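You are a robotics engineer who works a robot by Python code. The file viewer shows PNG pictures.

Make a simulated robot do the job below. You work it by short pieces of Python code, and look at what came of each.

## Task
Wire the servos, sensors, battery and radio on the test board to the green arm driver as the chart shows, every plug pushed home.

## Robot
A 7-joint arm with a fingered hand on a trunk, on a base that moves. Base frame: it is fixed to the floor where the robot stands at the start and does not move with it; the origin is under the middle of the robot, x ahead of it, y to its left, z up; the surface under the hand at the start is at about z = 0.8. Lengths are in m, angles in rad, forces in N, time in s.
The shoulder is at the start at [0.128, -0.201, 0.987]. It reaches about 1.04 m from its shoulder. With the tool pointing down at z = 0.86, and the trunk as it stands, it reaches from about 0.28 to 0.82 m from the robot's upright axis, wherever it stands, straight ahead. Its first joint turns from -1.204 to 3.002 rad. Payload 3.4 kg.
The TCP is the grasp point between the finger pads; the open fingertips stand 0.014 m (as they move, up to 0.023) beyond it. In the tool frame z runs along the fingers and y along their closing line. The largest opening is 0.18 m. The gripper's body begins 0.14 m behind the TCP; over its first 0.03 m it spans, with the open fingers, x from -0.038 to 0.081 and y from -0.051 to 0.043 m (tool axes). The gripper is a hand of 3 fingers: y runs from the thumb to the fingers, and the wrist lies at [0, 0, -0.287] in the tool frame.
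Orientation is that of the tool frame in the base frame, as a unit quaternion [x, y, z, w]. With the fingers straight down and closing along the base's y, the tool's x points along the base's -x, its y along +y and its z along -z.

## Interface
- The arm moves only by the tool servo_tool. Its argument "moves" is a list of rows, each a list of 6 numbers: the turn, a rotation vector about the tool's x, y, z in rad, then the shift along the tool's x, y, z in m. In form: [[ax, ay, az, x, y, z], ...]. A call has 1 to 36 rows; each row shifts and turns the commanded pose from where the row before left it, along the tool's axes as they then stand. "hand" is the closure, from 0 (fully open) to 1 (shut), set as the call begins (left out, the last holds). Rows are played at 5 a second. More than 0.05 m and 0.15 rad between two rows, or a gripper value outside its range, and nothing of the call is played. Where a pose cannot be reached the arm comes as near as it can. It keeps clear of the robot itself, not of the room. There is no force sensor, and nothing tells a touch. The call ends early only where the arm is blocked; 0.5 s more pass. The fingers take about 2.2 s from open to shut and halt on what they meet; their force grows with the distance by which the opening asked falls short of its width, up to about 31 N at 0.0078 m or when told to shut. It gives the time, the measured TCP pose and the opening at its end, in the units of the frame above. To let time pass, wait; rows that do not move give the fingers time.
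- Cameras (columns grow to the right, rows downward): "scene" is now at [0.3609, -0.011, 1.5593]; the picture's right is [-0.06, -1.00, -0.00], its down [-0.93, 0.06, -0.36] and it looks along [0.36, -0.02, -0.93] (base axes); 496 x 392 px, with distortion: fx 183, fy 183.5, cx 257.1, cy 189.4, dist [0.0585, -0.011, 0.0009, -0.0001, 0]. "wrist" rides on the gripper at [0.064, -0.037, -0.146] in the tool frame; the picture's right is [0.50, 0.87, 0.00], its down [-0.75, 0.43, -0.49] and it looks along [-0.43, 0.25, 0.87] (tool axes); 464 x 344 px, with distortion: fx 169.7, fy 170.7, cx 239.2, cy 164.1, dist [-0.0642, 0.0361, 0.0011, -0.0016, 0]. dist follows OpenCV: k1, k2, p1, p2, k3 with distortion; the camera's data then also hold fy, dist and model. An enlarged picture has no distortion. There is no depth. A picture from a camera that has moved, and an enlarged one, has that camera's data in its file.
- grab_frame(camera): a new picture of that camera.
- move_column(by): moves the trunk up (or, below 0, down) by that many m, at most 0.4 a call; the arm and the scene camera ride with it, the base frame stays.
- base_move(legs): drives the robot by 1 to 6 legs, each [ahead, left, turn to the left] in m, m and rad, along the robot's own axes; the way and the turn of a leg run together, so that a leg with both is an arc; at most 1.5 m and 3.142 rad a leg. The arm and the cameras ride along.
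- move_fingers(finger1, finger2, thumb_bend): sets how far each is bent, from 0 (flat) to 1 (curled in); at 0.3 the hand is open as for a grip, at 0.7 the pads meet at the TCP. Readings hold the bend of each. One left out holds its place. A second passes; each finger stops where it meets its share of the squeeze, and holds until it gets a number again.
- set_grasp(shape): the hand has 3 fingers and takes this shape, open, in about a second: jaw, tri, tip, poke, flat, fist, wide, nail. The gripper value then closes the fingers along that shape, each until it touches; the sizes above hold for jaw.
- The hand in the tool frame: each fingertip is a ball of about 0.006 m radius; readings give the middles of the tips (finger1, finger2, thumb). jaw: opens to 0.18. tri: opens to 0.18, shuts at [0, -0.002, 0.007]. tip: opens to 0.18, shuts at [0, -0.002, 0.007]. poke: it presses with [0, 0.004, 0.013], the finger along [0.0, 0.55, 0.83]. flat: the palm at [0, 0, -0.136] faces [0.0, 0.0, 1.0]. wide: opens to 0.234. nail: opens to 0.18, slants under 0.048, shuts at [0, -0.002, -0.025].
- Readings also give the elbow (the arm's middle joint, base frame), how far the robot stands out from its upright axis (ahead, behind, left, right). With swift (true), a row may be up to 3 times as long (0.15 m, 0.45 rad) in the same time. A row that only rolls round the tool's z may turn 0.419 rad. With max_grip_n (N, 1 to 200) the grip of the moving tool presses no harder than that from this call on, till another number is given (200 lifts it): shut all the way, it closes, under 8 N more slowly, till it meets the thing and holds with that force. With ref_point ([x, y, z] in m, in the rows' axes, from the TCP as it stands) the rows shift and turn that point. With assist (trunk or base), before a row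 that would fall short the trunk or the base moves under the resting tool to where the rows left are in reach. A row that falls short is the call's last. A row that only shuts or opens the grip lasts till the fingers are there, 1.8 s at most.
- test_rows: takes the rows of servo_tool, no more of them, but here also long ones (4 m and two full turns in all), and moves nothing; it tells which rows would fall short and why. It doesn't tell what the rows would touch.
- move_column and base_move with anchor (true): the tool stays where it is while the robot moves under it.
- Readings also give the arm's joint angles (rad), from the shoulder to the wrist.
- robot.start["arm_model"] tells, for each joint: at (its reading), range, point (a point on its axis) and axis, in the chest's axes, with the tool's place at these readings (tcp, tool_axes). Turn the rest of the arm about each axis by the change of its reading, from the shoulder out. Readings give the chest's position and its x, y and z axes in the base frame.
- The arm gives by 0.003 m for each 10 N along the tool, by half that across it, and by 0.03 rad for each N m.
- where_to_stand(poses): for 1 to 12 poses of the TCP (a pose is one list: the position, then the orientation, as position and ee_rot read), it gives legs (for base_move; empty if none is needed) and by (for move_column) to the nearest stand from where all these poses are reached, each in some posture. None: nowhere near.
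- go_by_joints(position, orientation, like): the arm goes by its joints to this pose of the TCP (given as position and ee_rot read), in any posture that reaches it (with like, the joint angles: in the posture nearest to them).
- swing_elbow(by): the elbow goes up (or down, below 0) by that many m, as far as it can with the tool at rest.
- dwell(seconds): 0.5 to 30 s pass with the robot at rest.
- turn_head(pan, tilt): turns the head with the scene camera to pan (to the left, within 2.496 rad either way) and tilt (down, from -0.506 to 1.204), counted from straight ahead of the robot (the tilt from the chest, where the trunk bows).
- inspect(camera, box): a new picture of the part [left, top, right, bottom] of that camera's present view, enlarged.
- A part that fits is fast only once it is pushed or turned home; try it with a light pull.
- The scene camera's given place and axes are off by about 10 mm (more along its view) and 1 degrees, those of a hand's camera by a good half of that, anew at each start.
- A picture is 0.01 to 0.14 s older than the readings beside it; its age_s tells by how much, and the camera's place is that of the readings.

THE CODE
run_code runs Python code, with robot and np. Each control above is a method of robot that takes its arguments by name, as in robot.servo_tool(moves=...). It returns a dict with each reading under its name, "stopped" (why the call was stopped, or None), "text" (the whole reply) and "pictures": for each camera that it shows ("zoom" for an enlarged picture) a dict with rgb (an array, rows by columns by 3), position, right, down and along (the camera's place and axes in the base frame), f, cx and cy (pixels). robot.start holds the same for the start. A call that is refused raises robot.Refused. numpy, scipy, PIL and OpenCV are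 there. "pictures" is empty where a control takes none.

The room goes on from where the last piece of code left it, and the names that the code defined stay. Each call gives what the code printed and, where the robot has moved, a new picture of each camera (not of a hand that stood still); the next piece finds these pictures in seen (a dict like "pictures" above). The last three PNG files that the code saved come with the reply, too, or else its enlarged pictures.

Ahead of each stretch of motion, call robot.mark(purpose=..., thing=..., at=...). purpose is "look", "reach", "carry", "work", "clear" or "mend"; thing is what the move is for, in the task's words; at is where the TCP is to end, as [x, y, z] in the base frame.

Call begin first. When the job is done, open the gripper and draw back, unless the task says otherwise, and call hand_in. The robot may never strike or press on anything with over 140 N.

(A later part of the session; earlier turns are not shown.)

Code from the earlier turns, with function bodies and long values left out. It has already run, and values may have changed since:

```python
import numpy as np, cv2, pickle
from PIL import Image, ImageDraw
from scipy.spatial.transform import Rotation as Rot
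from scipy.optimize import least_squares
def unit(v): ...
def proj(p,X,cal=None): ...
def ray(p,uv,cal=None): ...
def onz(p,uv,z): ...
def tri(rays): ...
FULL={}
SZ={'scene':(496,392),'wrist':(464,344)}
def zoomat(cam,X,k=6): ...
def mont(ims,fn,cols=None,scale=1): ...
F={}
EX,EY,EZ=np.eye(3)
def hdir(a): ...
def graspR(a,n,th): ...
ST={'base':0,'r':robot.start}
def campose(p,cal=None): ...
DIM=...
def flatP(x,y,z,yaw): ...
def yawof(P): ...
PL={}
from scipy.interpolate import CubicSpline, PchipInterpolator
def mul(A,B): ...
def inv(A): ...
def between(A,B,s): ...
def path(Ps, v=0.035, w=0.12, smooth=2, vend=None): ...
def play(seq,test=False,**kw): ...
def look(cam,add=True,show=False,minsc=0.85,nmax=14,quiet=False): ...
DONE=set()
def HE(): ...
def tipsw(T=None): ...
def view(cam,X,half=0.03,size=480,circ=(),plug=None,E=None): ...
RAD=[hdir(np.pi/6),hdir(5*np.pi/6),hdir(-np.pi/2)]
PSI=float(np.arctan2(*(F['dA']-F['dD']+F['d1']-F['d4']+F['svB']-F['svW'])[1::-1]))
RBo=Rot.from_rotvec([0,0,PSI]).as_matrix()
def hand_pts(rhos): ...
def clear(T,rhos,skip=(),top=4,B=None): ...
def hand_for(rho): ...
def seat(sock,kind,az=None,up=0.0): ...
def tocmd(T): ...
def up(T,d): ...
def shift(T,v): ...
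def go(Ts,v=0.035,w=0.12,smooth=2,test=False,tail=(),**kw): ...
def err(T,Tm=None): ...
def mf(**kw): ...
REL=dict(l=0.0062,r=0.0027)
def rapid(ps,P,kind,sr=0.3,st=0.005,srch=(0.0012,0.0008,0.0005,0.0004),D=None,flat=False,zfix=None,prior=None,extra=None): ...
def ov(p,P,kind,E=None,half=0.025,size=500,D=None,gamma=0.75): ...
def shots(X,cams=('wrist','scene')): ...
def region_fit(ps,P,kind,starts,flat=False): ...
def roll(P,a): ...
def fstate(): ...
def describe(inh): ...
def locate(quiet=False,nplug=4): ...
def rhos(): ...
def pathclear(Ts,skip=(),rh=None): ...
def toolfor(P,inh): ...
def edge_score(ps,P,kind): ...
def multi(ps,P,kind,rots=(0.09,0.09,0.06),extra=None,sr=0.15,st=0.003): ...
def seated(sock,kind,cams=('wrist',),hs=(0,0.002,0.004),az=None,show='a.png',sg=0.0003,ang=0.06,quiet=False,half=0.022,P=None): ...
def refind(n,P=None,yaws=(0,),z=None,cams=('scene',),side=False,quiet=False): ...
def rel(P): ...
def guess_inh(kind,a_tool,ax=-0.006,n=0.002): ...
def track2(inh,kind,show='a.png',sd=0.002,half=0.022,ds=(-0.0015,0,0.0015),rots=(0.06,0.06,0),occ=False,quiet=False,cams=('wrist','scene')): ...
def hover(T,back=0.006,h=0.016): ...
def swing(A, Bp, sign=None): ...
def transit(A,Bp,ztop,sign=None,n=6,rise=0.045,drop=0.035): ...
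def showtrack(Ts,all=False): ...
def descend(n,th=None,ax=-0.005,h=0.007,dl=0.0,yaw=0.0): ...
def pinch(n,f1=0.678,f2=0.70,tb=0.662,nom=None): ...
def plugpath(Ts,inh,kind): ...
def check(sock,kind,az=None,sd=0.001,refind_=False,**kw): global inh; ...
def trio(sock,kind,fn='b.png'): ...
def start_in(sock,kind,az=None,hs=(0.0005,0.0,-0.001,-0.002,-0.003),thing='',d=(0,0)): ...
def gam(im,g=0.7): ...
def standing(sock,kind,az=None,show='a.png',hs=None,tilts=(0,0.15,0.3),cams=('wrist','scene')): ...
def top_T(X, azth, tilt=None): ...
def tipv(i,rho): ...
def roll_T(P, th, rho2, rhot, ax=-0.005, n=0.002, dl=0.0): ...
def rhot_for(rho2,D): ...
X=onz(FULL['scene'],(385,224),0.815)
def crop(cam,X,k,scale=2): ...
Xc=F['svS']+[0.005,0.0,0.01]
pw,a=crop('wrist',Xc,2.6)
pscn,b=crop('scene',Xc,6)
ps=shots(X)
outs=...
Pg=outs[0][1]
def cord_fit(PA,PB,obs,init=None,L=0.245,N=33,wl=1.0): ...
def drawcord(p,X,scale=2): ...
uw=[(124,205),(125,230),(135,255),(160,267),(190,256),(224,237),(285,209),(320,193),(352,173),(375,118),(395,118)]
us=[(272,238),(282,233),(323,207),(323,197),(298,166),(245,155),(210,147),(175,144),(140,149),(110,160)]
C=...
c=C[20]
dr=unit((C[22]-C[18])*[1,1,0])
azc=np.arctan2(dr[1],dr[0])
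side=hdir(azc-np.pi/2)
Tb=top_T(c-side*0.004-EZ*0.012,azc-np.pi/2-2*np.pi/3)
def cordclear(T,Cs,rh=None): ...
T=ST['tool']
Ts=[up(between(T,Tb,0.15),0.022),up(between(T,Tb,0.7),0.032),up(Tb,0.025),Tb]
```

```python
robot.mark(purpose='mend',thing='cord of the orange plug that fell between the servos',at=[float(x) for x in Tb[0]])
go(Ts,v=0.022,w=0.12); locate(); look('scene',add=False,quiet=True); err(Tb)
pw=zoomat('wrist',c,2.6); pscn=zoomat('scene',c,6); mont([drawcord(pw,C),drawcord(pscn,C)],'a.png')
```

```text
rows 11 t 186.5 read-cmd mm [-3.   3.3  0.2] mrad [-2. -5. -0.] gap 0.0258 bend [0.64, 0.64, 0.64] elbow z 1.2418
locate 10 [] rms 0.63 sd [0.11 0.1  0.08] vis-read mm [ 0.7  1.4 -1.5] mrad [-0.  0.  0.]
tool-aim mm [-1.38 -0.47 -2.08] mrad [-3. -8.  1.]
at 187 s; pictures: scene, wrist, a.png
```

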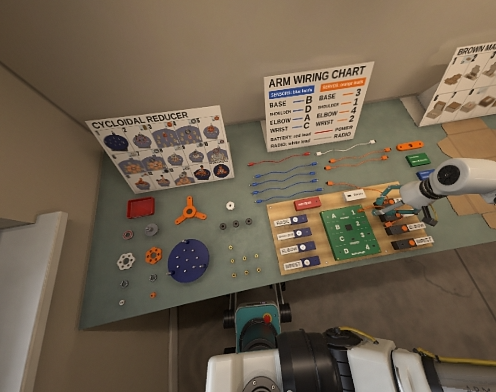

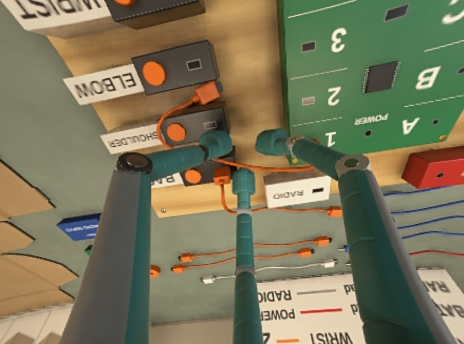

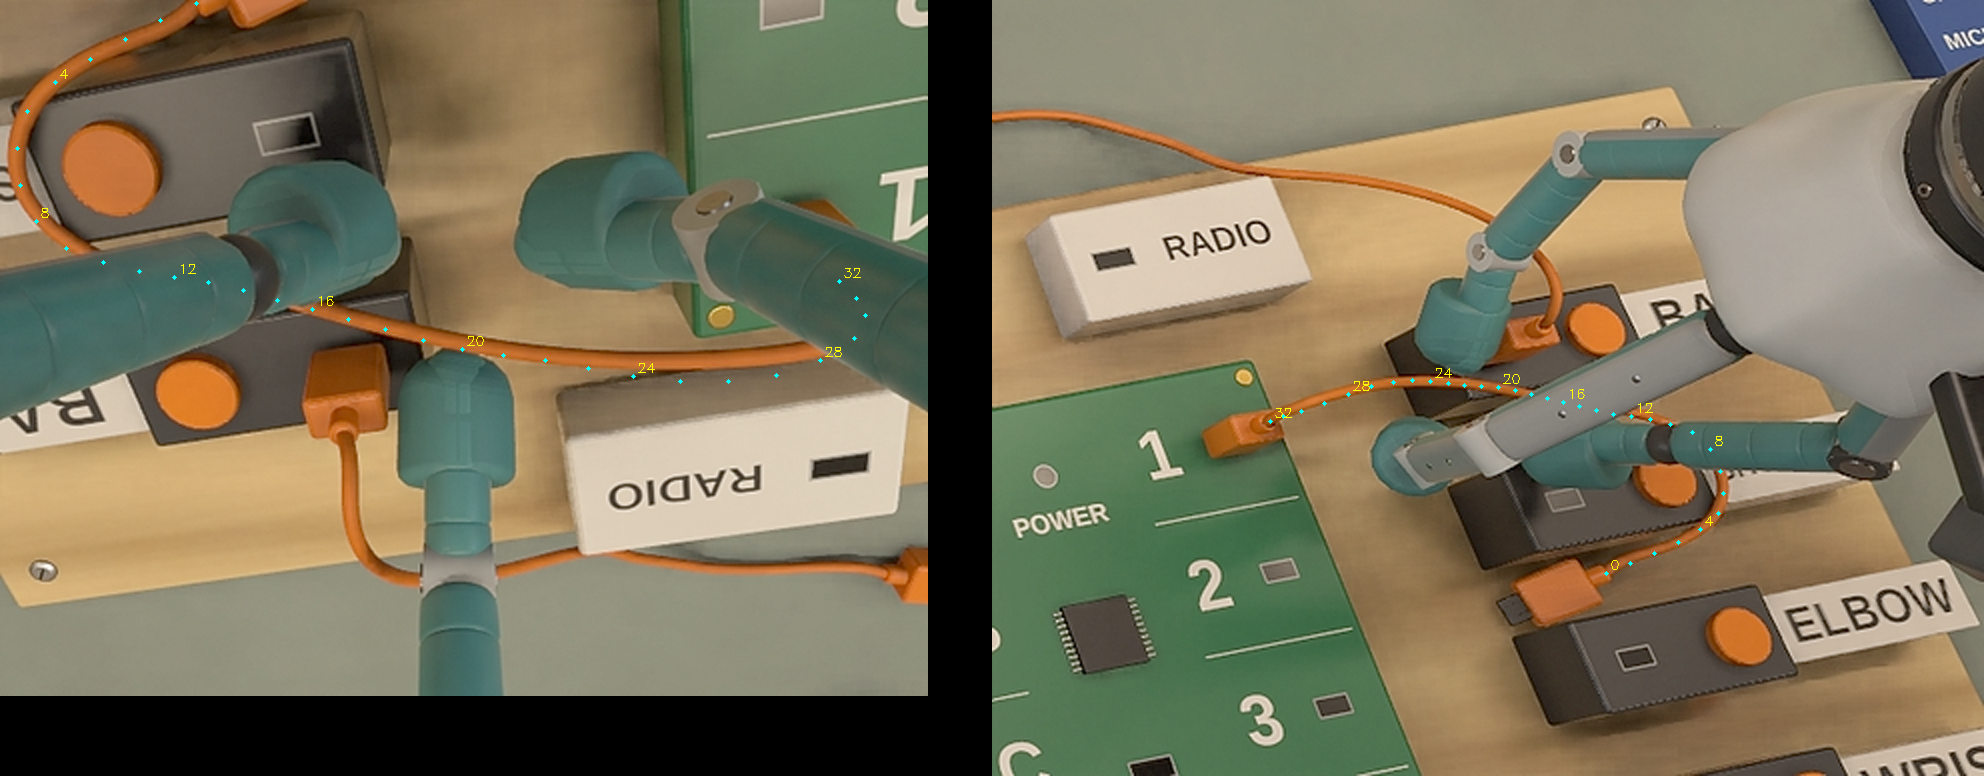

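```python
R_=Tb[1]; Ts=[up(Tb,0.02),(np.array([0.44,-0.15,0.925]),R_),(np.array([0.425,-0.165,0.968]),R_)]
C0=ST['cmd']; seq=[C0,C0]+path([C0]+[tocmd(T) for T in Ts],0.016,0.1); play(seq,hand=hand_for(0.0068)); fstate(); locate(); look('scene',add=False,quiet=True)
X=ST['tool'][0]+[0,0,-0.05]; mont([gam(view('wrist',X,0.09,700)),gam(view('scene',X+[0,0.03,0],0.13,700))],'a.png')
```

```text
rows 12 t 190.2 read-cmd mm [-0.4  3.8 -0.5] mrad [-4. -4.  0.] gap 0.0 bend [0.7, 0.7, 0.73] elbow z 1.2455
t 190.2 bend [0.7, 0.7, 0.73] rho [3.7, 4.9, -1.2] lat [3.6, -1.7, -0.3] z [9.  7.4 5.2]
locate 16 [] rms 0.5 sd [0.16 0.13 0.13] vis-read mm [-0.2  0.3 -0.5] mrad [1. 3. 0.]
at 190 s; pictures: scene, wrist, a.png
```

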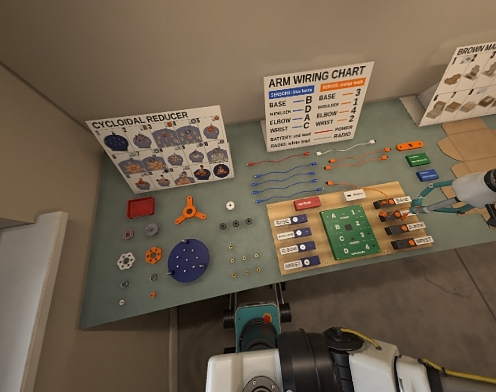

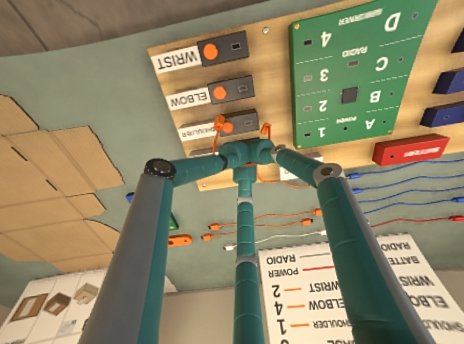

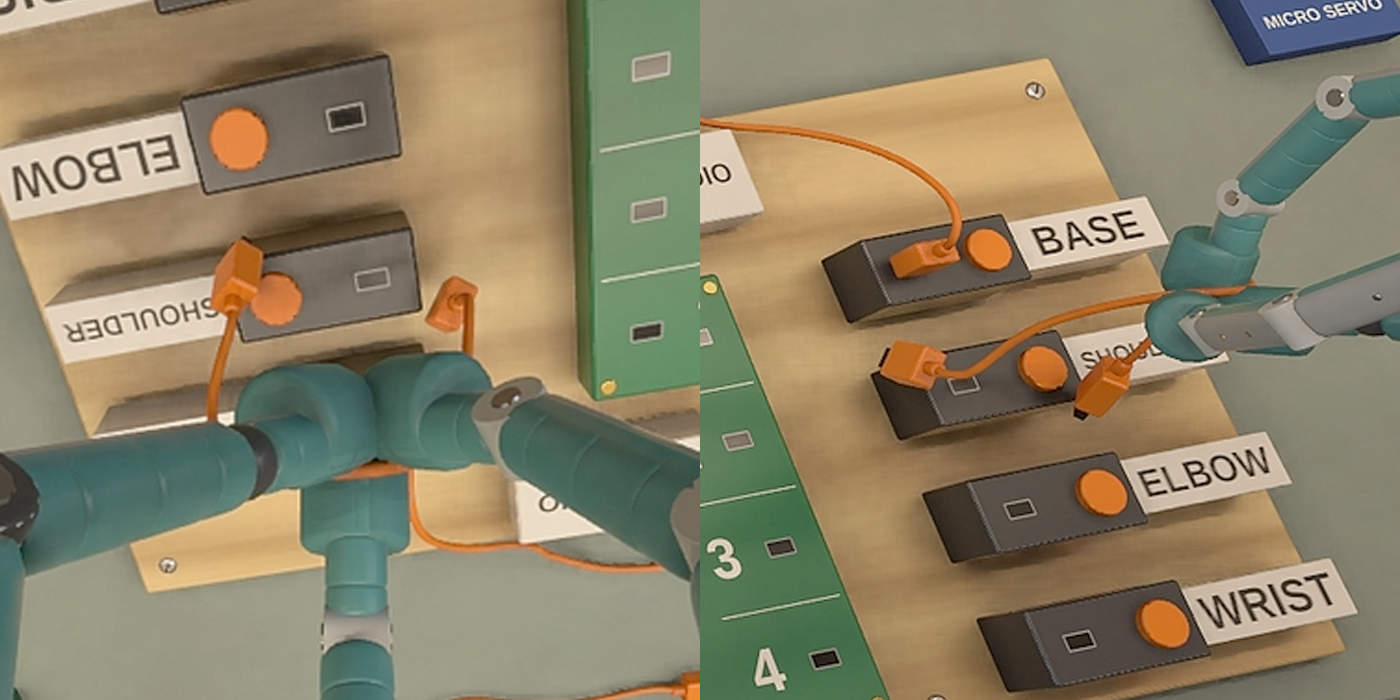

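```python
DONE.discard('d1')
def pix_of(cam,X,half,size,uv):
    # ray for a pixel of a view() picture
    R,t=campose(FULL[cam]); d=(X-t)@R[:,2]; k=float(np.clip(SZ[cam][1]/(2.1*half/d*FULL[cam]['f']),1,6)); p=zoomat(cam,X,k); ppm=p['f']/d; c=proj(p,X); k=size/(2*half*ppm)
    return [ray(p,(np.array(u,float)-size/2)/k+c) for u in uv]
rw=pix_of('wrist',X,0.09,700,[(452,303),(238,272)]); rs=pix_of('scene',X+[0,0.03,0],0.13,700,[(210,362),(402,388)])
for a,b in zip(rw,rs): Y,e=tri([a,b]); print(Y,np.round(np.array(e)*1e3,1),'from tips',Y-tipsw().mean(0),np.linalg.norm(Y-tipsw().mean(0)))
Pc,h=seated('svB','o',('scene',),hs=(0,0.002),show='a.png')
```

```text
[ 0.4392 -0.13    0.8505] [0.5 0.5] from tips [ 0.0098  0.0333 -0.1106] 0.11595831940824693
[ 0.4218 -0.2002  0.8563] [0.5 0.5] from tips [-0.0075 -0.0369 -0.1048] 0.11141019471995285
svB seated: face h mm -0.12 off [0.33 0.03] tilt/yaw [-1.2 -0.2  0.1] [137] scores [(99, np.float64(-0.1)), (98, np.float64(-0.1))]
at 190 s; pictures: a.png
```

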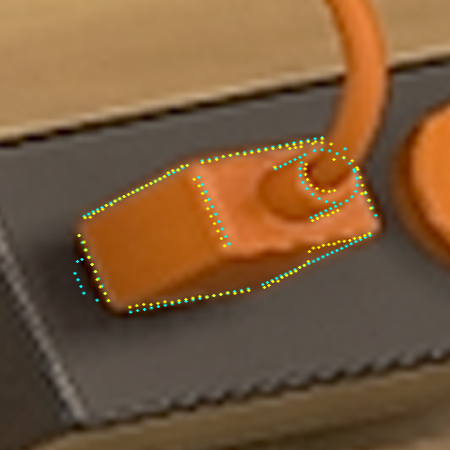

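```python
T=ST['tool']; R_=T[1]; Ts=[up(T,0.05),(np.array([0.47,-0.17,1.045]),R_),(np.array([0.60,-0.165,1.03]),R_),(np.array([0.625,-0.155,0.97]),R_),(np.array([0.625,-0.155,0.905]),R_)]
print(go(Ts,v=0.025,test=True),pathclear(Ts)); showtrack(Ts)
robot.mark(purpose='mend',thing='orange lead: lay it back on the table',at=[0.625,-0.155,0.83])
go(Ts,v=0.025); locate(); look('scene',add=False,quiet=True)
X=np.array([0.625,-0.155,0.83]); mont([gam(view('wrist',X,0.12,700)),gam(view('scene',X,0.16,700))],'a.png')
```

```text
every row is in reach (((87.8, 'cab_svB', 'f2.47'), 0), 38)
[-0.31  2.38  0.2   0.89 -0.71  1.52  1.84] 0.0 elbow [ 0.274 -0.085  1.185] wrist [ 0.626 -0.155  1.192]
max ik err mm 0.0
rows 17 t 194.3 read-cmd mm [-2.5  3.1  3. ] mrad [-3. -2.  0.] gap 0.0 bend [0.7, 0.7, 0.73] elbow z 1.1972
locate 1 ['radT', 'gbox2', 'gbox1', 'ch5', 'ch4'] rms 0.29 sd [0.31 0.36 0.21] vis-read mm [ 0.3  0.5 -2.2] mrad [2. 2. 1.]
at 194 s; pictures: scene, wrist, a.png
```

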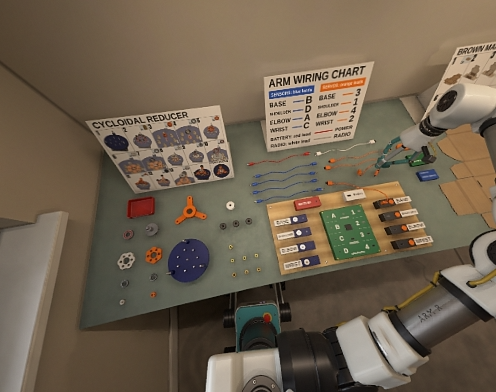

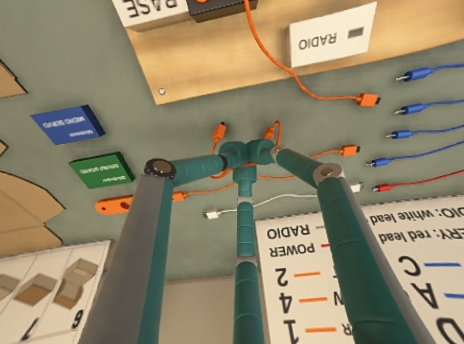

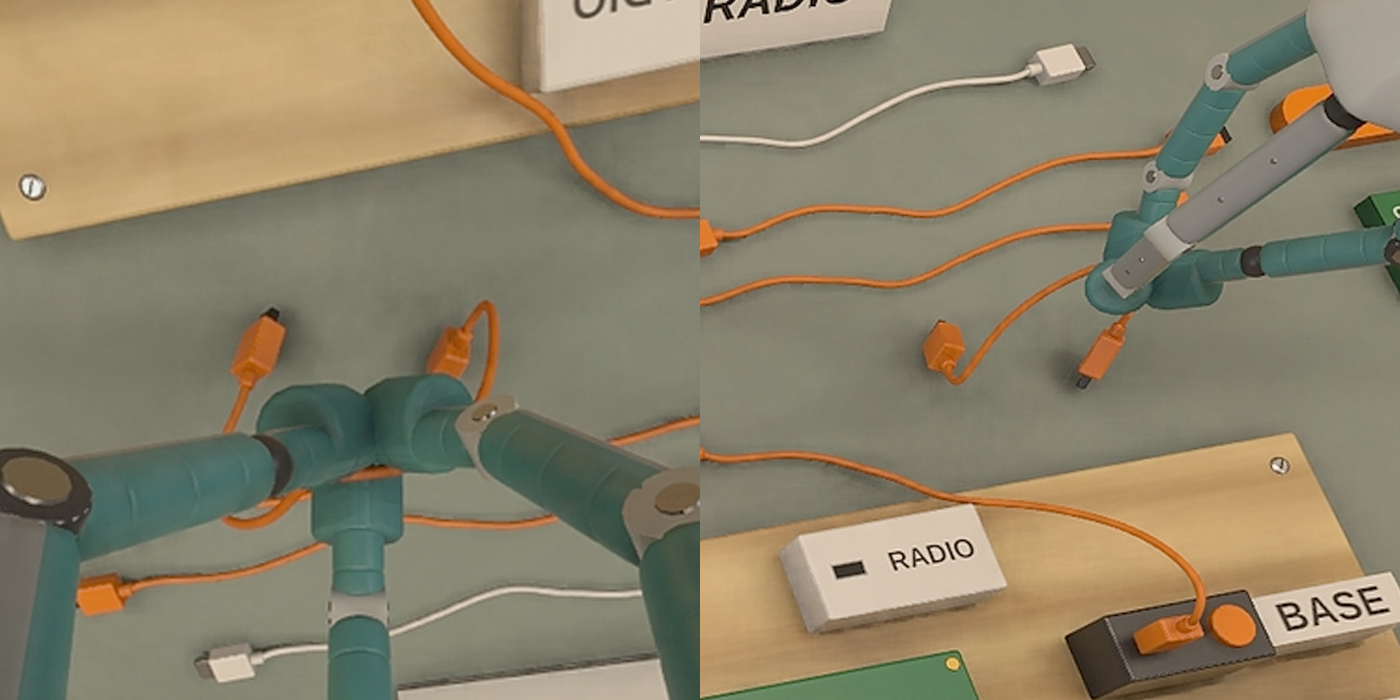

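```python
Ts=[(np.array([0.628,-0.20,0.875]),R_),(np.array([0.635,-0.245,0.835]),R_),(np.array([0.637,-0.255,0.822]),R_)]
print(go(Ts,v=0.018,test=True),pathclear(Ts)); go(Ts,v=0.018)
T=ST['tool']; C0=ST['cmd']; play([C0,C0,C0]+path([C0,up(C0,0.06)],0.02),hand=hand_for(0.024)); fstate(); locate(); look('scene',add=False,quiet=True)
X=np.array([0.63,-0.19,0.81]); mont([gam(view('wrist',X,0.12,700)),gam(view('scene',X,0.16,700))],'a.png')
```

```text
every row is in reach (((9.2, 'table', 'f2.0'), 14), 15)
rows 10 t 197.5 read-cmd mm [0.5 1.3 2.5] mrad [-3.  2.  3.] gap 0.0 bend [0.7, 0.7, 0.73] elbow z 1.1164
rows 8 t 200.1 read-cmd mm [-0.9  2.7  2.7] mrad [-4. -0.  3.] gap 0.0369 bend [0.62, 0.62, 0.62] elbow z 1.125
t 200.1 bend [0.62, 0.62, 0.62] rho [25.6, 25.6, 24.9] lat [-0.5, 0.3, -0.7] z [7.1 7.1 7.6]
locate 0 ['gbox1', 'link'] rms 0.06 sd [0.94 1.13 1.09] vis-read mm [-0.2  1.1 -1.8] mrad [ 4.  2. -1.]
at 201 s; pictures: scene, wrist, a.png
```

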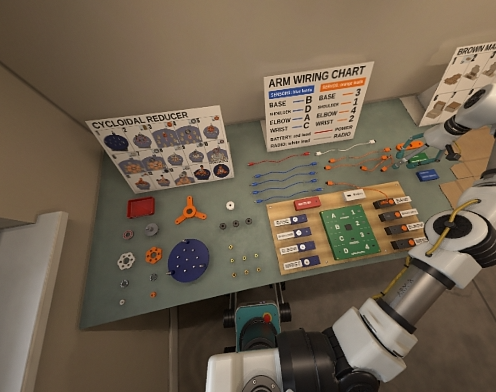

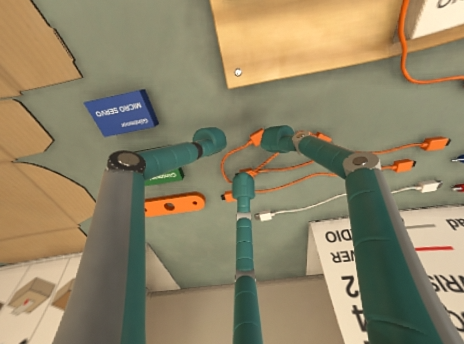

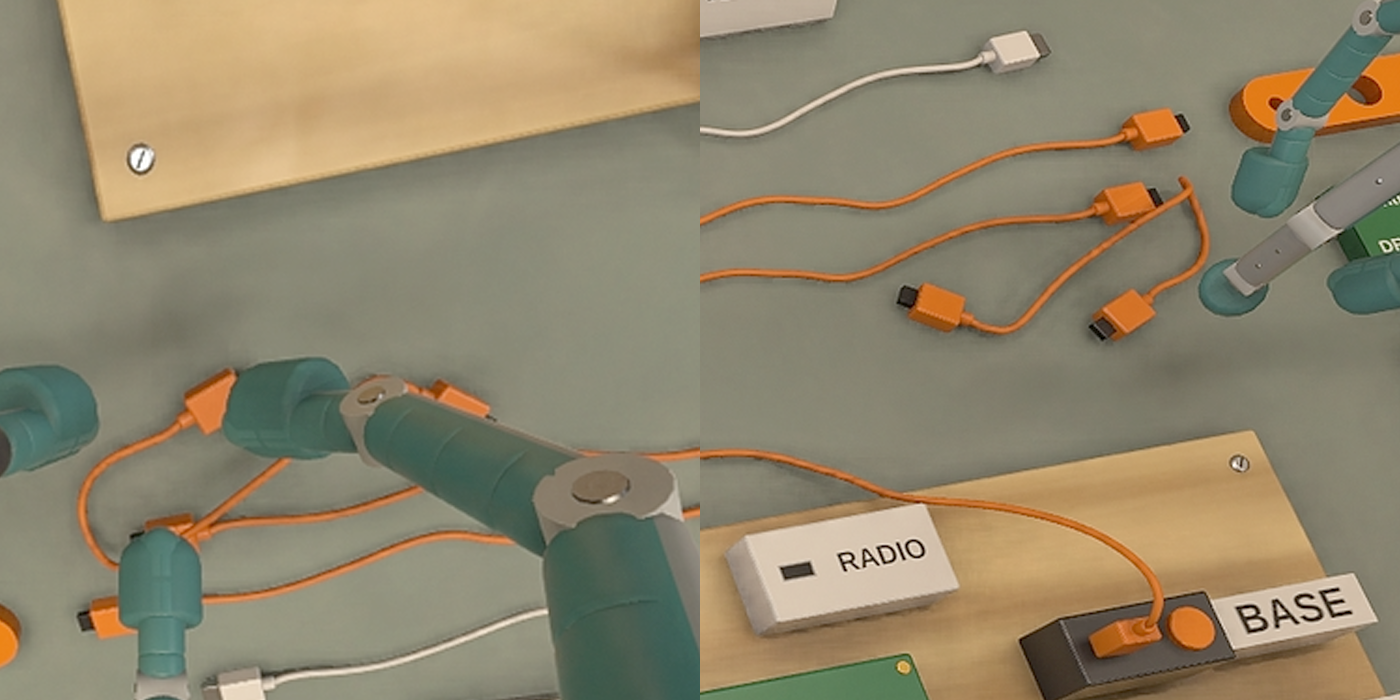

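```python
rs=pix_of('scene',X,0.16,700,[(238,307),(428,313)]); pts=[t+d*(0.806-t[2])/d[2] for t,d in rs]; print(pts)
ims=refind('o2R',flatP(*pts[0],1.25),yaws=(0,0.2,-0.2))+refind('o2L',flatP(*pts[1],2.25),yaws=(0,0.2,-0.2))+refind('o3R')+refind('o3L')+refind('o1L'); mont(ims,'a.png')
def pre_T(P,kind='o',th=np.radians(53),ax=-0.0055,n2=0.0026,nt=0.0016,rho2=0.0045,gap2=0.0012):
    # finger2 (pre-closed) stands gap2 off the plug's side at (ax,n2); the thumb will meet the other side at (ax,nt)
    W=DIM[kind]['W']; Dc=W+0.0115; rt=rhot_for(rho2,Dc); Q=roll(P,-np.arcsin((n2-nt)/Dc))
    return roll_T(Q,th,rho2,rt,ax=ax,n=(n2+nt)/2,dl=-gap2)
RHP=[0.0108,0.0055,0.029]
Tg=pre_T(PL['o2R']); print(((np.array([tipv(i,r) for i,r in enumerate(RHP)])@Tg[1].T+Tg[0]-PL['o2R'][0])@PL['o2R'][1]*1e3).round(1)); print(clear(Tg,RHP,top=5))
H=hover(Tg,0.003,0.016); T=ST['tool']; print(swing(T,H)[1:]); Ts=[up(between(T,H,0.5),0.025),up(H,0.02),H]; showtrack(Ts); print(go(Ts,v=0.03,w=0.13,test=True),pathclear(Ts))
```

```text
[array([ 0.6573, -0.1477,  0.806 ]), array([ 0.6479, -0.235 ,  0.806 ])]
o2R [ 0.6577 -0.1475  0.8047] 1.066 [175] 162 0.57
o2L [ 0.6477 -0.2335  0.8045] 2.054 [154] 151 0.39
o3R [ 0.7059 -0.253   0.8045] -1.44 [171] 158 0.49
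o3L [0.6735 0.012  0.8049] 1.647 [187] 168 0.58
o1L [0.5977 0.0196 0.8049] 1.438 [187] 163 0.58
[[  5.3 -15.5  10.8]
 [ -6.1 -15.2   2.2]
 [ -6.   16.9   1.1]]
[(-0.1, 'table', 'th.0'), (1.7, 'o2R', 'f2.0'), (19.2, 'o2L', 'f2.19'), (36.5, 'board', 'th.18'), (44.2, 'o3R', 'f2.24')]
(np.float64(0.6483772109016162), np.float64(1.3213079505378555))
[-0.48  2.48 -0.6   1.03  0.72  1.39  2.38] 0.0 elbow [ 0.31  -0.072  1.16 ] wrist [ 0.571 -0.309  1.06 ]
max ik err mm 31.7
would fall short: row 9 (row 9: joint 4 at its end (1 is at the shoulder); short by 0.005 m and 0.052 rad; another posture of the arm reaches the last pose; with assist the robot looks for a place from which the rows are in reach) (((7.8, 'o2R', 'th.0'), 21), 22)
at 201 s; pictures: scene, wrist, a.png
```

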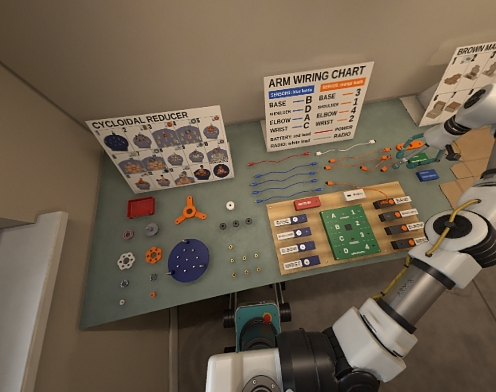

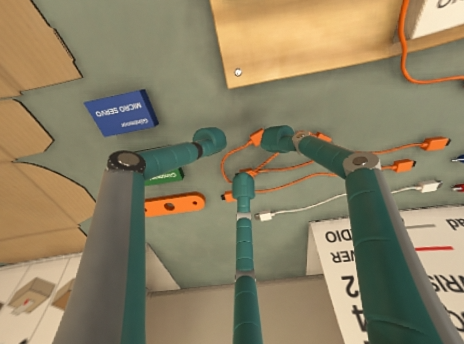

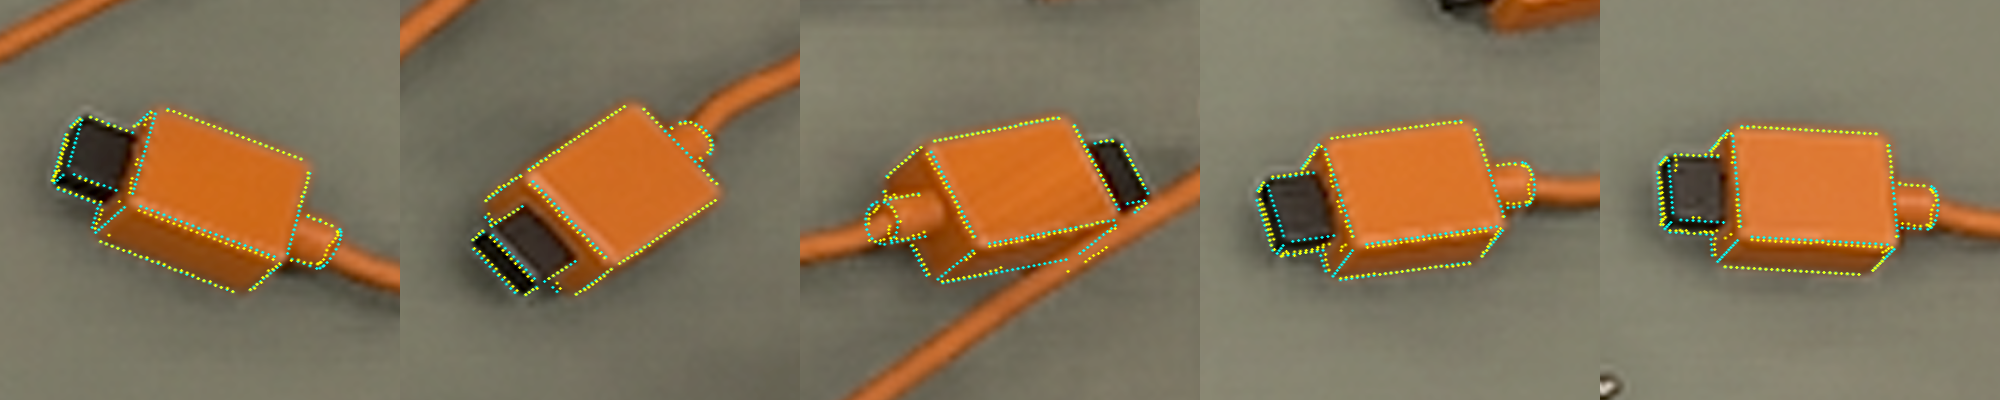

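```python
def mixT(A,B,sp,sr,dz=0): return up((A[0]+sp*(B[0]-A[0]),between(A,B,sr)[1]),dz)
Ts=[mixT(T,H,0.6,0.25,0.02),mixT(T,H,1.0,0.8,0.03),H]; showtrack(Ts); msg=go(Ts,v=0.03,w=0.13,test=True); print(msg,pathclear(Ts,rh=RHP))
if msg.startswith('every'):
    robot.mark(purpose='reach',thing='orange lead plug on the table',at=[float(x) for x in Tg[0]])
    mf(finger1=0.68,finger2=0.70,thumb_bend=0.605); go(Ts,v=0.03,w=0.13); fstate(); locate(); look('scene',add=False,quiet=True); err(H)
    P=PL['o2R']; ims=refind('o2R',cams=('wrist','scene')); print('moved',(PL['o2R'][0]-P[0])*1e3); rel(PL['o2R']); mont(ims,'a.png')
```

```text
[-0.45  2.19 -0.04  0.89  0.08  1.32  2.69] 0.0 elbow [ 0.256 -0.136  1.115] wrist [ 0.571 -0.309  1.06 ]
max ik err mm 0.2
every row is in reach (((9.3, 'o2R', 'f2.0'), 21), 22)
t 201.7 bend [0.68, 0.7, 0.6] rho [10.9, 6.6, 29.4] lat [-0.9, 0.4, -0.1] z [7.3 6.9 7.4]
rows 13 t 204.9 read-cmd mm [-0.9  3.6  1.6] mrad [-0. -1.  5.] gap 0.0206 bend [0.68, 0.7, 0.6] elbow z 1.0883
t 204.9 bend [0.68, 0.7, 0.6] rho [10.9, 6.6, 29.4] lat [-0.9, 0.4, -0.1] z [7.3 6.9 7.4]
locate 0 ['link', 'ch5', 'ch4', 'o2R', 'o2L', 'o3R', 'o4R'] rms 0.42 sd [0.36 0.3  0.52] vis-read mm [ 0.5  1.6 -1.5] mrad [-0. -1.  0.]
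tool-aim mm [ 0.79  1.46 -0.71] mrad [-1. -1.  2.]
o2R [ 0.6578 -0.1475  0.8046] 1.067 [132, 140] 258 0.59
moved [ 0.0363 -0.0625 -0.0341]
tips in plug mm [[4.6, -14.3, 26.3], [-8.4, -15.3, 17.1], [-7.3, 17.5, 15.8]]
at 205 s; pictures: scene, wrist, a.png
```

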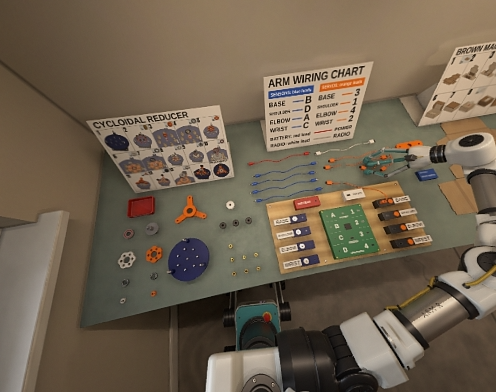

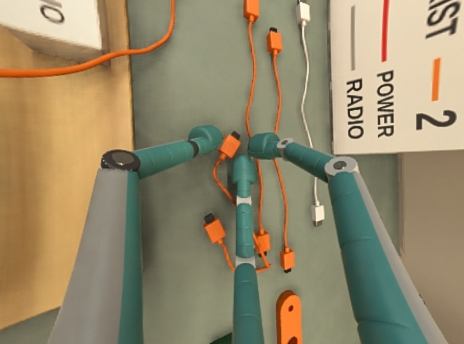

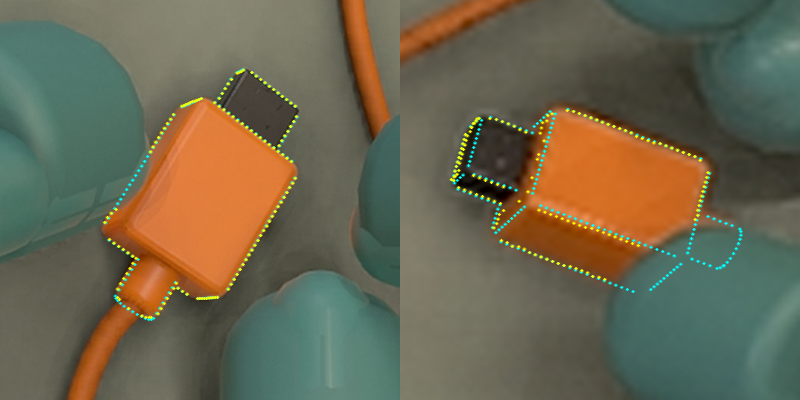

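```python
def descend(n,z=None,**kw):
    P=PL[n]; Tg=pre_T(P,n[0],**kw)
    go([hover(Tg,0.001,0.008),Tg],v=0.008,w=0.06,smooth=1); locate(); look('scene',add=False,quiet=True); err(Tg)
    ims=refind(n,z=z,cams=('wrist','scene')); print('moved',((PL[n][0]-P[0])*1e3).round(1),round(yawof(PL[n])-yawof(P),3)); rel(PL[n]); fstate(); mont(ims,'a.png'); return Tg
Tg=descend('o2R',rho2=0.0055,ax=-0.005,n2=0.0027,nt=0.0017)
```

```text
rows 4 t 206.2 read-cmd mm [-0.5  4.9  2.5] mrad [ 1. -0. -0.] gap 0.0204 bend [0.68, 0.7, 0.6] elbow z 1.0808
locate 0 ['link', 'ch4', 'ch5', 'o2R', 'o2L', 'o3R', 'o4L'] rms 0.57 sd [0.23 0.28 0.32] vis-read mm [-0.1  0.2 -0.7] mrad [-1.  2. -0.]
tool-aim mm [-0.2  -0.14  1.62] mrad [ 0.  4. -5.]
o2R [ 0.6576 -0.1475  0.8047] 1.063 [138, 148] 270 0.59
moved [-0.1  0.   0. ] -0.003
tips in plug mm [[6.9, -13.6, 12.9], [-6.1, -15.0, 3.8], [-5.7, 17.9, 2.2]]
t 206.2 bend [0.68, 0.7, 0.6] rho [10.9, 6.6, 29.4] lat [-0.9, 0.4, -0.1] z [7.3 6.9 7.4]
at 206 s; pictures: scene, wrist, a.png
```

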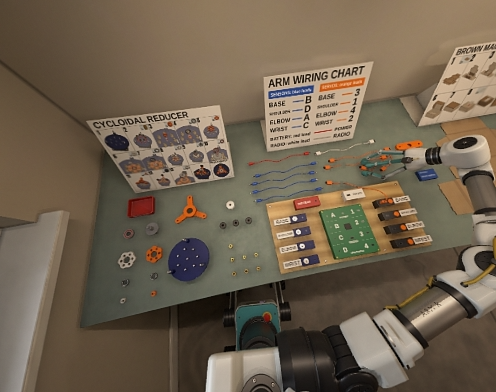

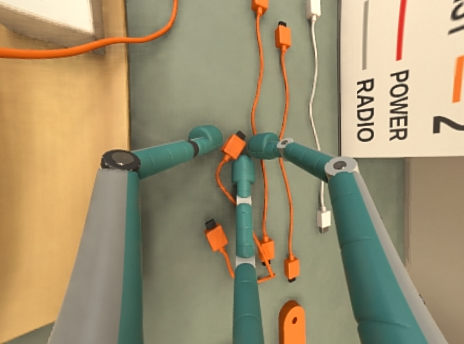

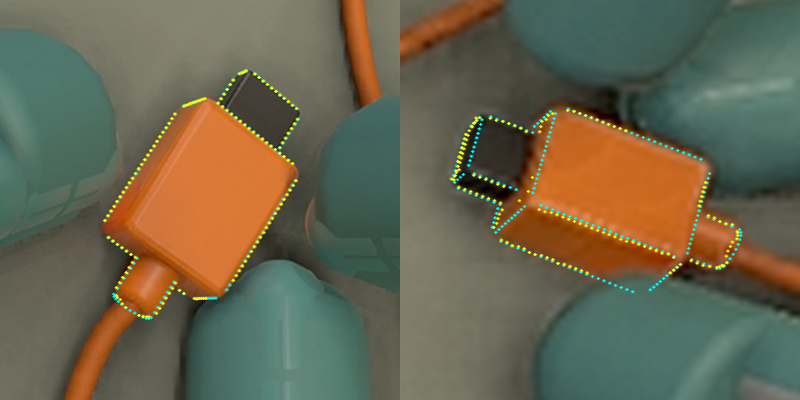

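```python
P=PL['o2R']; play([shift(ST['cmd'],P[1]@np.array([0.0003,0.0005,-0.0015]))]); locate(quiet=True); err(Tg); rel(P); fstate(); mont([gam(view('wrist',P[0],0.03,500,circ=[(t,0.0062) for t in tipsw()]))],'a.png')
```

```text
rows 1 t 206.6 read-cmd mm [-0.6  4.6  3.6] mrad [ 0.  2. -3.] gap 0.02 bend [0.68, 0.7, 0.6] elbow z 1.0808
tool-aim mm [-0.59  0.07  1.26] mrad [ 1.  4. -5.]
tips in plug mm [[6.9, -13.2, 12.6], [-6.1, -14.6, 3.4], [-5.0, 16.8, 2.5]]
t 206.6 bend [0.68, 0.7, 0.6] rho [10.9, 6.6, 27.7] lat [-0.9, 0.4, 0.5] z [7.3 6.9 7.4]
at 207 s; pictures: scene, wrist, a.png
```

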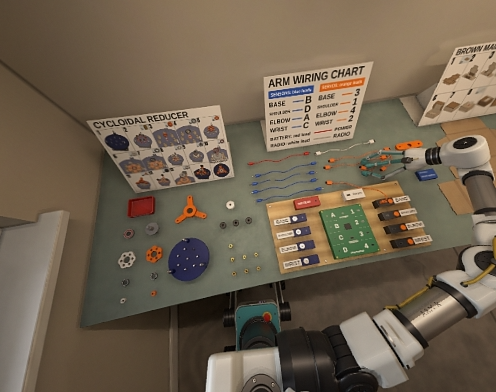

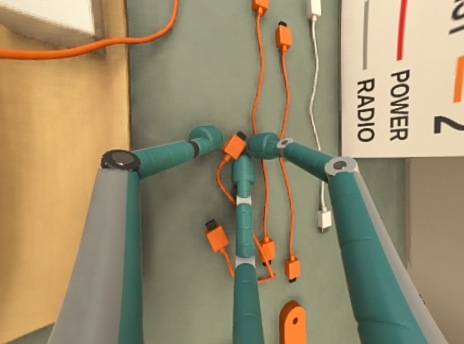

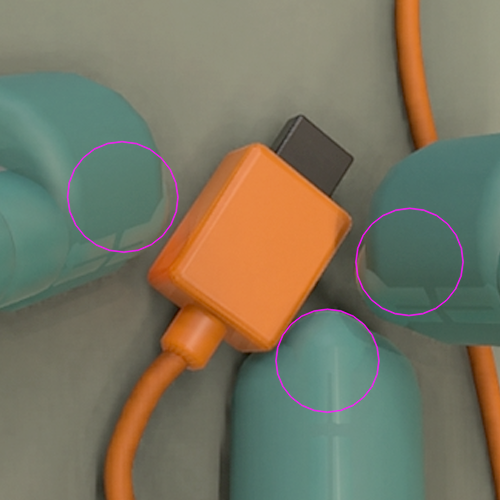

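```python
play([up(ST['cmd'],0.0013)]); locate(quiet=True); rel(P)
inh=pinch('o2R',f1=0.68,f2=0.705,tb=0.662)
```

```text
rows 1 t 207.3 read-cmd mm [-0.4  4.3  2.5] mrad [-2.  4. -1.] gap 0.0203 bend [0.68, 0.7, 0.6] elbow z 1.0808
tips in plug mm [[6.7, -13.5, 12.7], [-6.2, -14.9, 3.5], [-6.3, 17.2, 2.5]]
t 208.7 bend [0.68, 0.7, 0.65] rho [10.9, 6.6, 21.6] lat [-0.9, 0.4, -0.2] z [7.3 6.9 9.7]
locate 0 ['link', 'ch4', 'ch5', 'o2L', 'o3R', 'o4L', 'o4R'] rms 0.65 sd [0.25 0.35 0.34] vis-read mm [-0.1  0.4 -0.8] mrad [ 0.  1. -2.]
pinch dist 25.4 tips h [18.2  9.   6.8]
inh [110] scores [80, 80, 79] sd [ 9.32 10.47  4.84  0.14  0.06  0.31]
theta 53.6 z in plug [ 0.59  0.05 -0.8 ] tips in plug mm [[7.2, -8.6, 13.8], [-5.5, -11.8, 4.7], [-6.3, 13.5, 2.2]]
inh [111, 86] scores [(150, np.float64(-1.0)), (150, np.float64(-1.0)), (149, np.float64(-1.0)), (149, np.float64(-1.0)), (149, np.float64(-1.0)), (149, np.float64(-1.0))] moved mm [-0.4  0.3  0.9] deg [-1.1  0.6 -0.2]
theta 53.0 z in plug [ 0.6   0.07 -0.8 ] tips in plug mm [[7.4, -9.1, 12.8], [-5.1, -12.2, 3.5], [-6.0, 13.1, 1.5]]
lowest mm 0.2
at 209 s; pictures: scene, wrist, a.png
```

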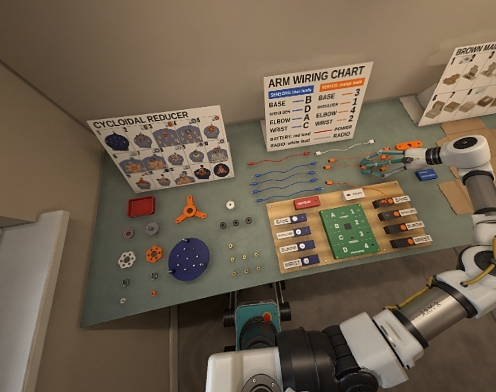

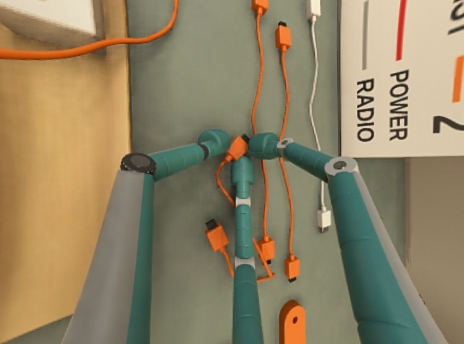

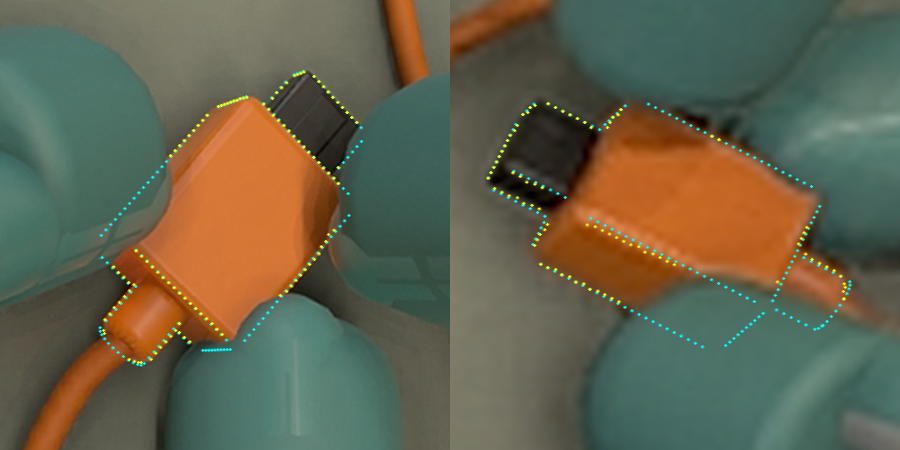

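```python
mf(thumb_bend=0.70); locate(); look('scene',add=False,quiet=True); tp=tipsw(); print('pinch',round(np.linalg.norm(tp[1]-tp[2])*1e3,1))
inh=track2(inh,'o',sd=0.002); describe(inh); Q=mul(ST['tool'],inh); print(Q)
```

```text
t 209.7 bend [0.68, 0.68, 0.68] rho [10.9, 9.6, 17.4] lat [-0.9, 1.3, 0.4] z [ 7.3  6.6 10.3]
locate 0 ['link', 'ch4', 'ch5', 'o3R', 'o4L', 'o4R'] rms 0.44 sd [0.26 0.48 0.33] vis-read mm [ 0.7  1.6 -0.3] mrad [-1.  2.  3.]
pinch 23.4
inh [90, 55] scores [(101, np.float64(1.9)), (92, np.float64(2.0)), (67, np.float64(-0.1)), (65, np.float64(1.6)), (63, np.float64(-0.2)), (62, np.float64(-0.3))] moved mm [ 0.2 -4.1 -0.9] deg [ 0.8 -0.7 -8.4]
theta 54.8 z in plug [ 0.58  0.14 -0.8 ] tips in plug mm [[8.0, -3.6, 13.7], [-6.1, -10.7, 3.2], [-6.2, 12.7, 2.7]]
(array([ 0.6641, -0.1506,  0.8048]), array([[ 0.715 , -0.6991,  0.0005],
       [ 0.6991,  0.715 , -0.0098],
       [ 0.0065,  0.0073,  1.    ]]))
at 210 s; pictures: scene, wrist, a.png
```

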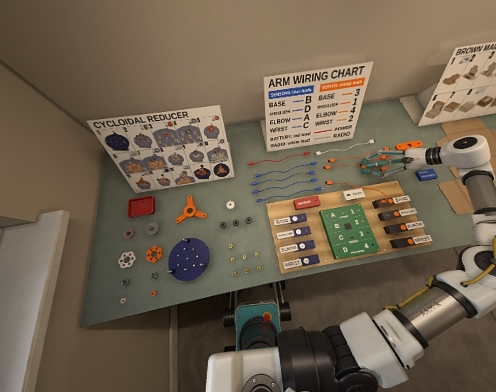

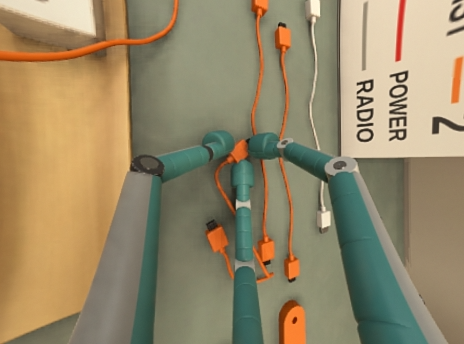

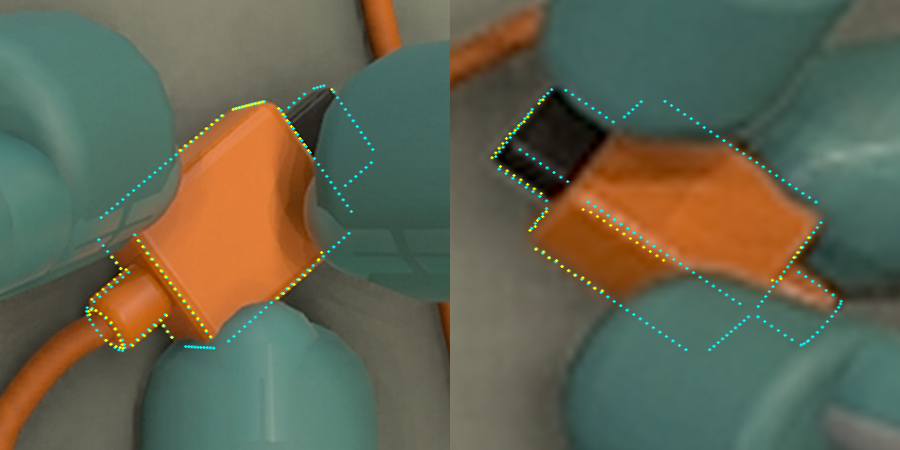

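```python
def leanT(sock,kind,inh,al,h,az=None,d=(0,0)):
    # plug leaning by al (its tip toward the hand's side), middle of its tip h over the socket
    S=seat(sock,kind,az,DIM[kind]['tl']); dR=Rot.from_rotvec(hdir((PSI if az is None else az)+np.pi/2)*al).as_matrix()
    return toolfor((F[sock]+dR@(S[0]-F[sock])+EZ*h+RBo@np.r_[d,0],dR@S[1]),inh)
for al in(10,15,20): print(al,clear(leanT('d1','o',inh,np.radians(al),-0.001),rhos(),top=2))
Hs=leanT('d1','o',inh,np.radians(16),0.008); T=ST['tool']; Ts=[up(T,0.008)]+transit(T,Hs,0.955,rise=0.04,drop=0.04); print(swing(T,Hs)[1:])
showtrack(Ts); print(go(Ts,v=0.03,w=0.125,test=True)); print(pathclear(Ts[1:]),plugpath(Ts,inh,'o'))
```

```text
10 [(0.2, 'driver', 'f1.47'), (24.5, 'board', 'f1.47')]
15 [(2.4, 'driver', 'f1.47'), (26.7, 'board', 'f1.47')]
20 [(4.5, 'driver', 'f1.47'), (28.8, 'board', 'f1.47')]
(np.float64(0.678403334393377), np.float64(-2.5907283503556346))
[ 1.26  2.12 -0.75  2.28 -1.51  0.9   1.49] 0.0 elbow [-0.057 -0.165  1.12 ] wrist [ 0.273 -0.03   1.09 ]
max ik err mm 0.0
every row is in reach
(((5.9, 'table', 'f2.47'), 0), 43) (0.0074, 'driver', 23, 24)
at 210 s; pictures: scene, wrist
```

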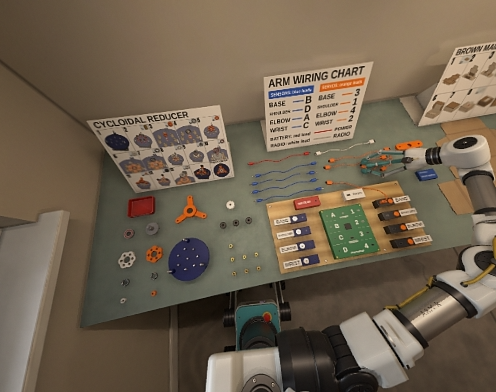

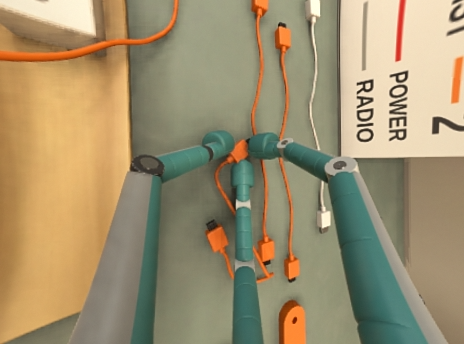

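```python
robot.mark(purpose='carry',thing='orange lead plug to driver socket 1',at=[float(x) for x in Hs[0]])
go([up(T,0.006),Ts[1]],v=0.012); fstate(); check('d1','o',sd=0.001);
```

```text
rows 6 t 211.3 read-cmd mm [-0.8  3.7  0.7] mrad [ 1. -1.  0.] gap 0.0075 bend [0.68, 0.65, 0.69] elbow z 1.0989
t 211.3 bend [0.68, 0.65, 0.69] rho [10.9, 16.5, 15.5] lat [-0.9, 10.4, -0.2] z [ 7.3  8.4 10. ]
locate 0 ['link', 'ch5', 'ch4', 'o4L', 'o4R', 'o3L'] rms 0.42 sd [0.33 0.63 0.3 ] vis-read mm [ 0.8  0.6 -0.6] mrad [1. 4. 2.]
inh [40, 56] scores [(56, np.float64(-0.1)), (55, np.float64(-0.2)), (53, np.float64(-1.0)), (50, np.float64(-1.6)), (49, np.float64(-0.9)), (47, np.float64(-1.4))] moved mm [-3.2 -1.2 -0.8] deg [ 15.6  13.  -13.7]
pinch 24.4 theta 44.0 z in plug [ 0.72  0.09 -0.69] tips in plug mm [[7.4, 4.0, 16.4], [-7.5, -12.9, -3.2], [-5.9, 11.3, -0.5]]
d1 tip off mm [ 206.2  -114.29] tip h 2.83 face h 4.47 tilt/yaw deg [  98.2   35.7 -131.6]
at 211 s; pictures: scene, wrist, a.png
```

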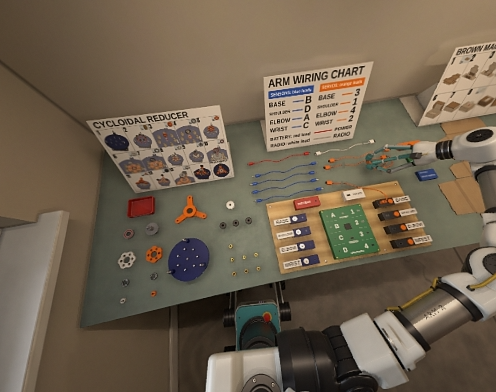

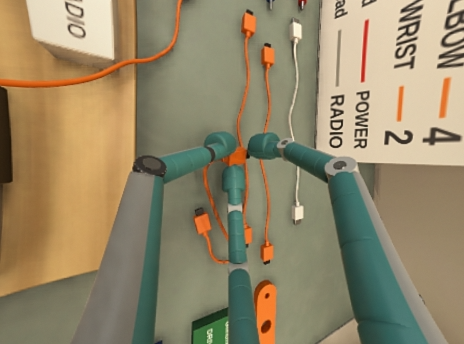

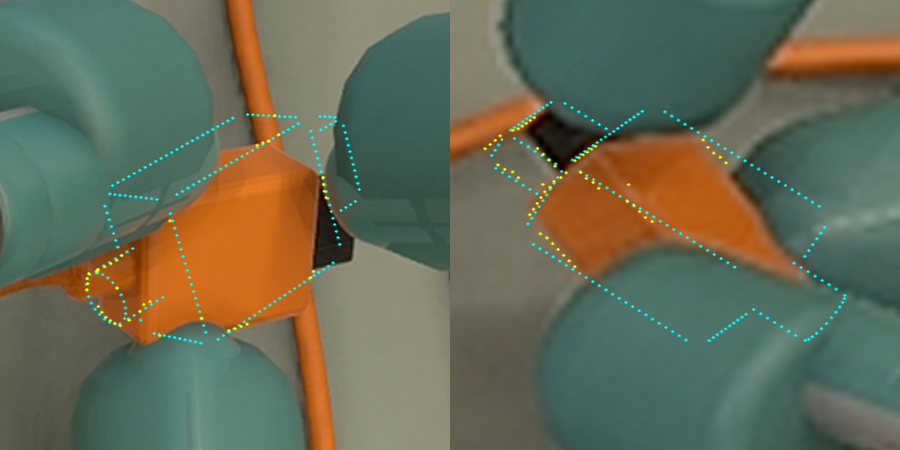

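```python
def find2(kind,ths=(25,40,55,70),show='a.png',ns=(0.002,),cams=('wrist','scene')):
    ST['parts']=(0,1,2); t=np.array(ST['r']['fingertips']); l=unit(t[2]-t[1]); z=unit(EZ-l*(l@EZ)); u=np.cross(l,z); u=u*np.sign(u@RAD[0]); out=[]; ps=None
    for th in np.radians(ths):
      for n in ns:
        P=mul(ST['tool'],guess_inh(kind,np.cos(th)*z+np.sin(th)*u,ax=-0.005,n=n))
        if ps is None:
            ps=shots(P[0],cams)
            for p in ps: p.pop('occ',None)
        for Q in (P,region_fit(ps,P,kind,[P])[0][1]):
            if kind in'br': l_=unit(P[1][:,1]-Q[1][:,0]*(P[1][:,1]@Q[1][:,0])); Q=(Q[0],np.stack([Q[1][:,0],l_,np.cross(Q[1][:,0],l_)],1))
            Pc,info,E=rapid(ps,Q,kind,sr=0.2,st=0.003,srch=(0.0025,0.002,0.0012,0.0008,0.0005,0.0004)); out.append((edge_score(ps,Pc,kind),Pc,info,E))
    out.sort(key=lambda a:-a[0]); o=multi(ps,out[0][1],kind); sc,Pc,info,E=o[0]; i=mul(inv(ST['tool']),Pc)
    print('inh',info['n'],'scores',round(sc),[round(a[0]) for a in out[:5]]); describe(i); ST['ims']=[ov(p,Pc,kind,e,0.022,450) for p,e in zip(ps,E)]
    if show: mont(ST['ims'],show)
    return i
inh=find2('o'); print(mul(ST['tool'],inh))
```

```text
inh [109, 51] scores 120 [120, 119, 119, 119, 119]
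theta 57.4 z in plug [ 0.54  0.08 -0.84] tips in plug mm [[9.1, 12.0, 16.2], [-4.6, -11.6, 4.0], [-8.5, 12.4, 1.8]]
(array([ 0.6638, -0.1563,  0.8372]), array([[ 0.9463, -0.25  ,  0.2052],
       [ 0.3065,  0.8956, -0.3224],
       [-0.1032,  0.368 ,  0.9241]]))
at 211 s; pictures: a.png
```

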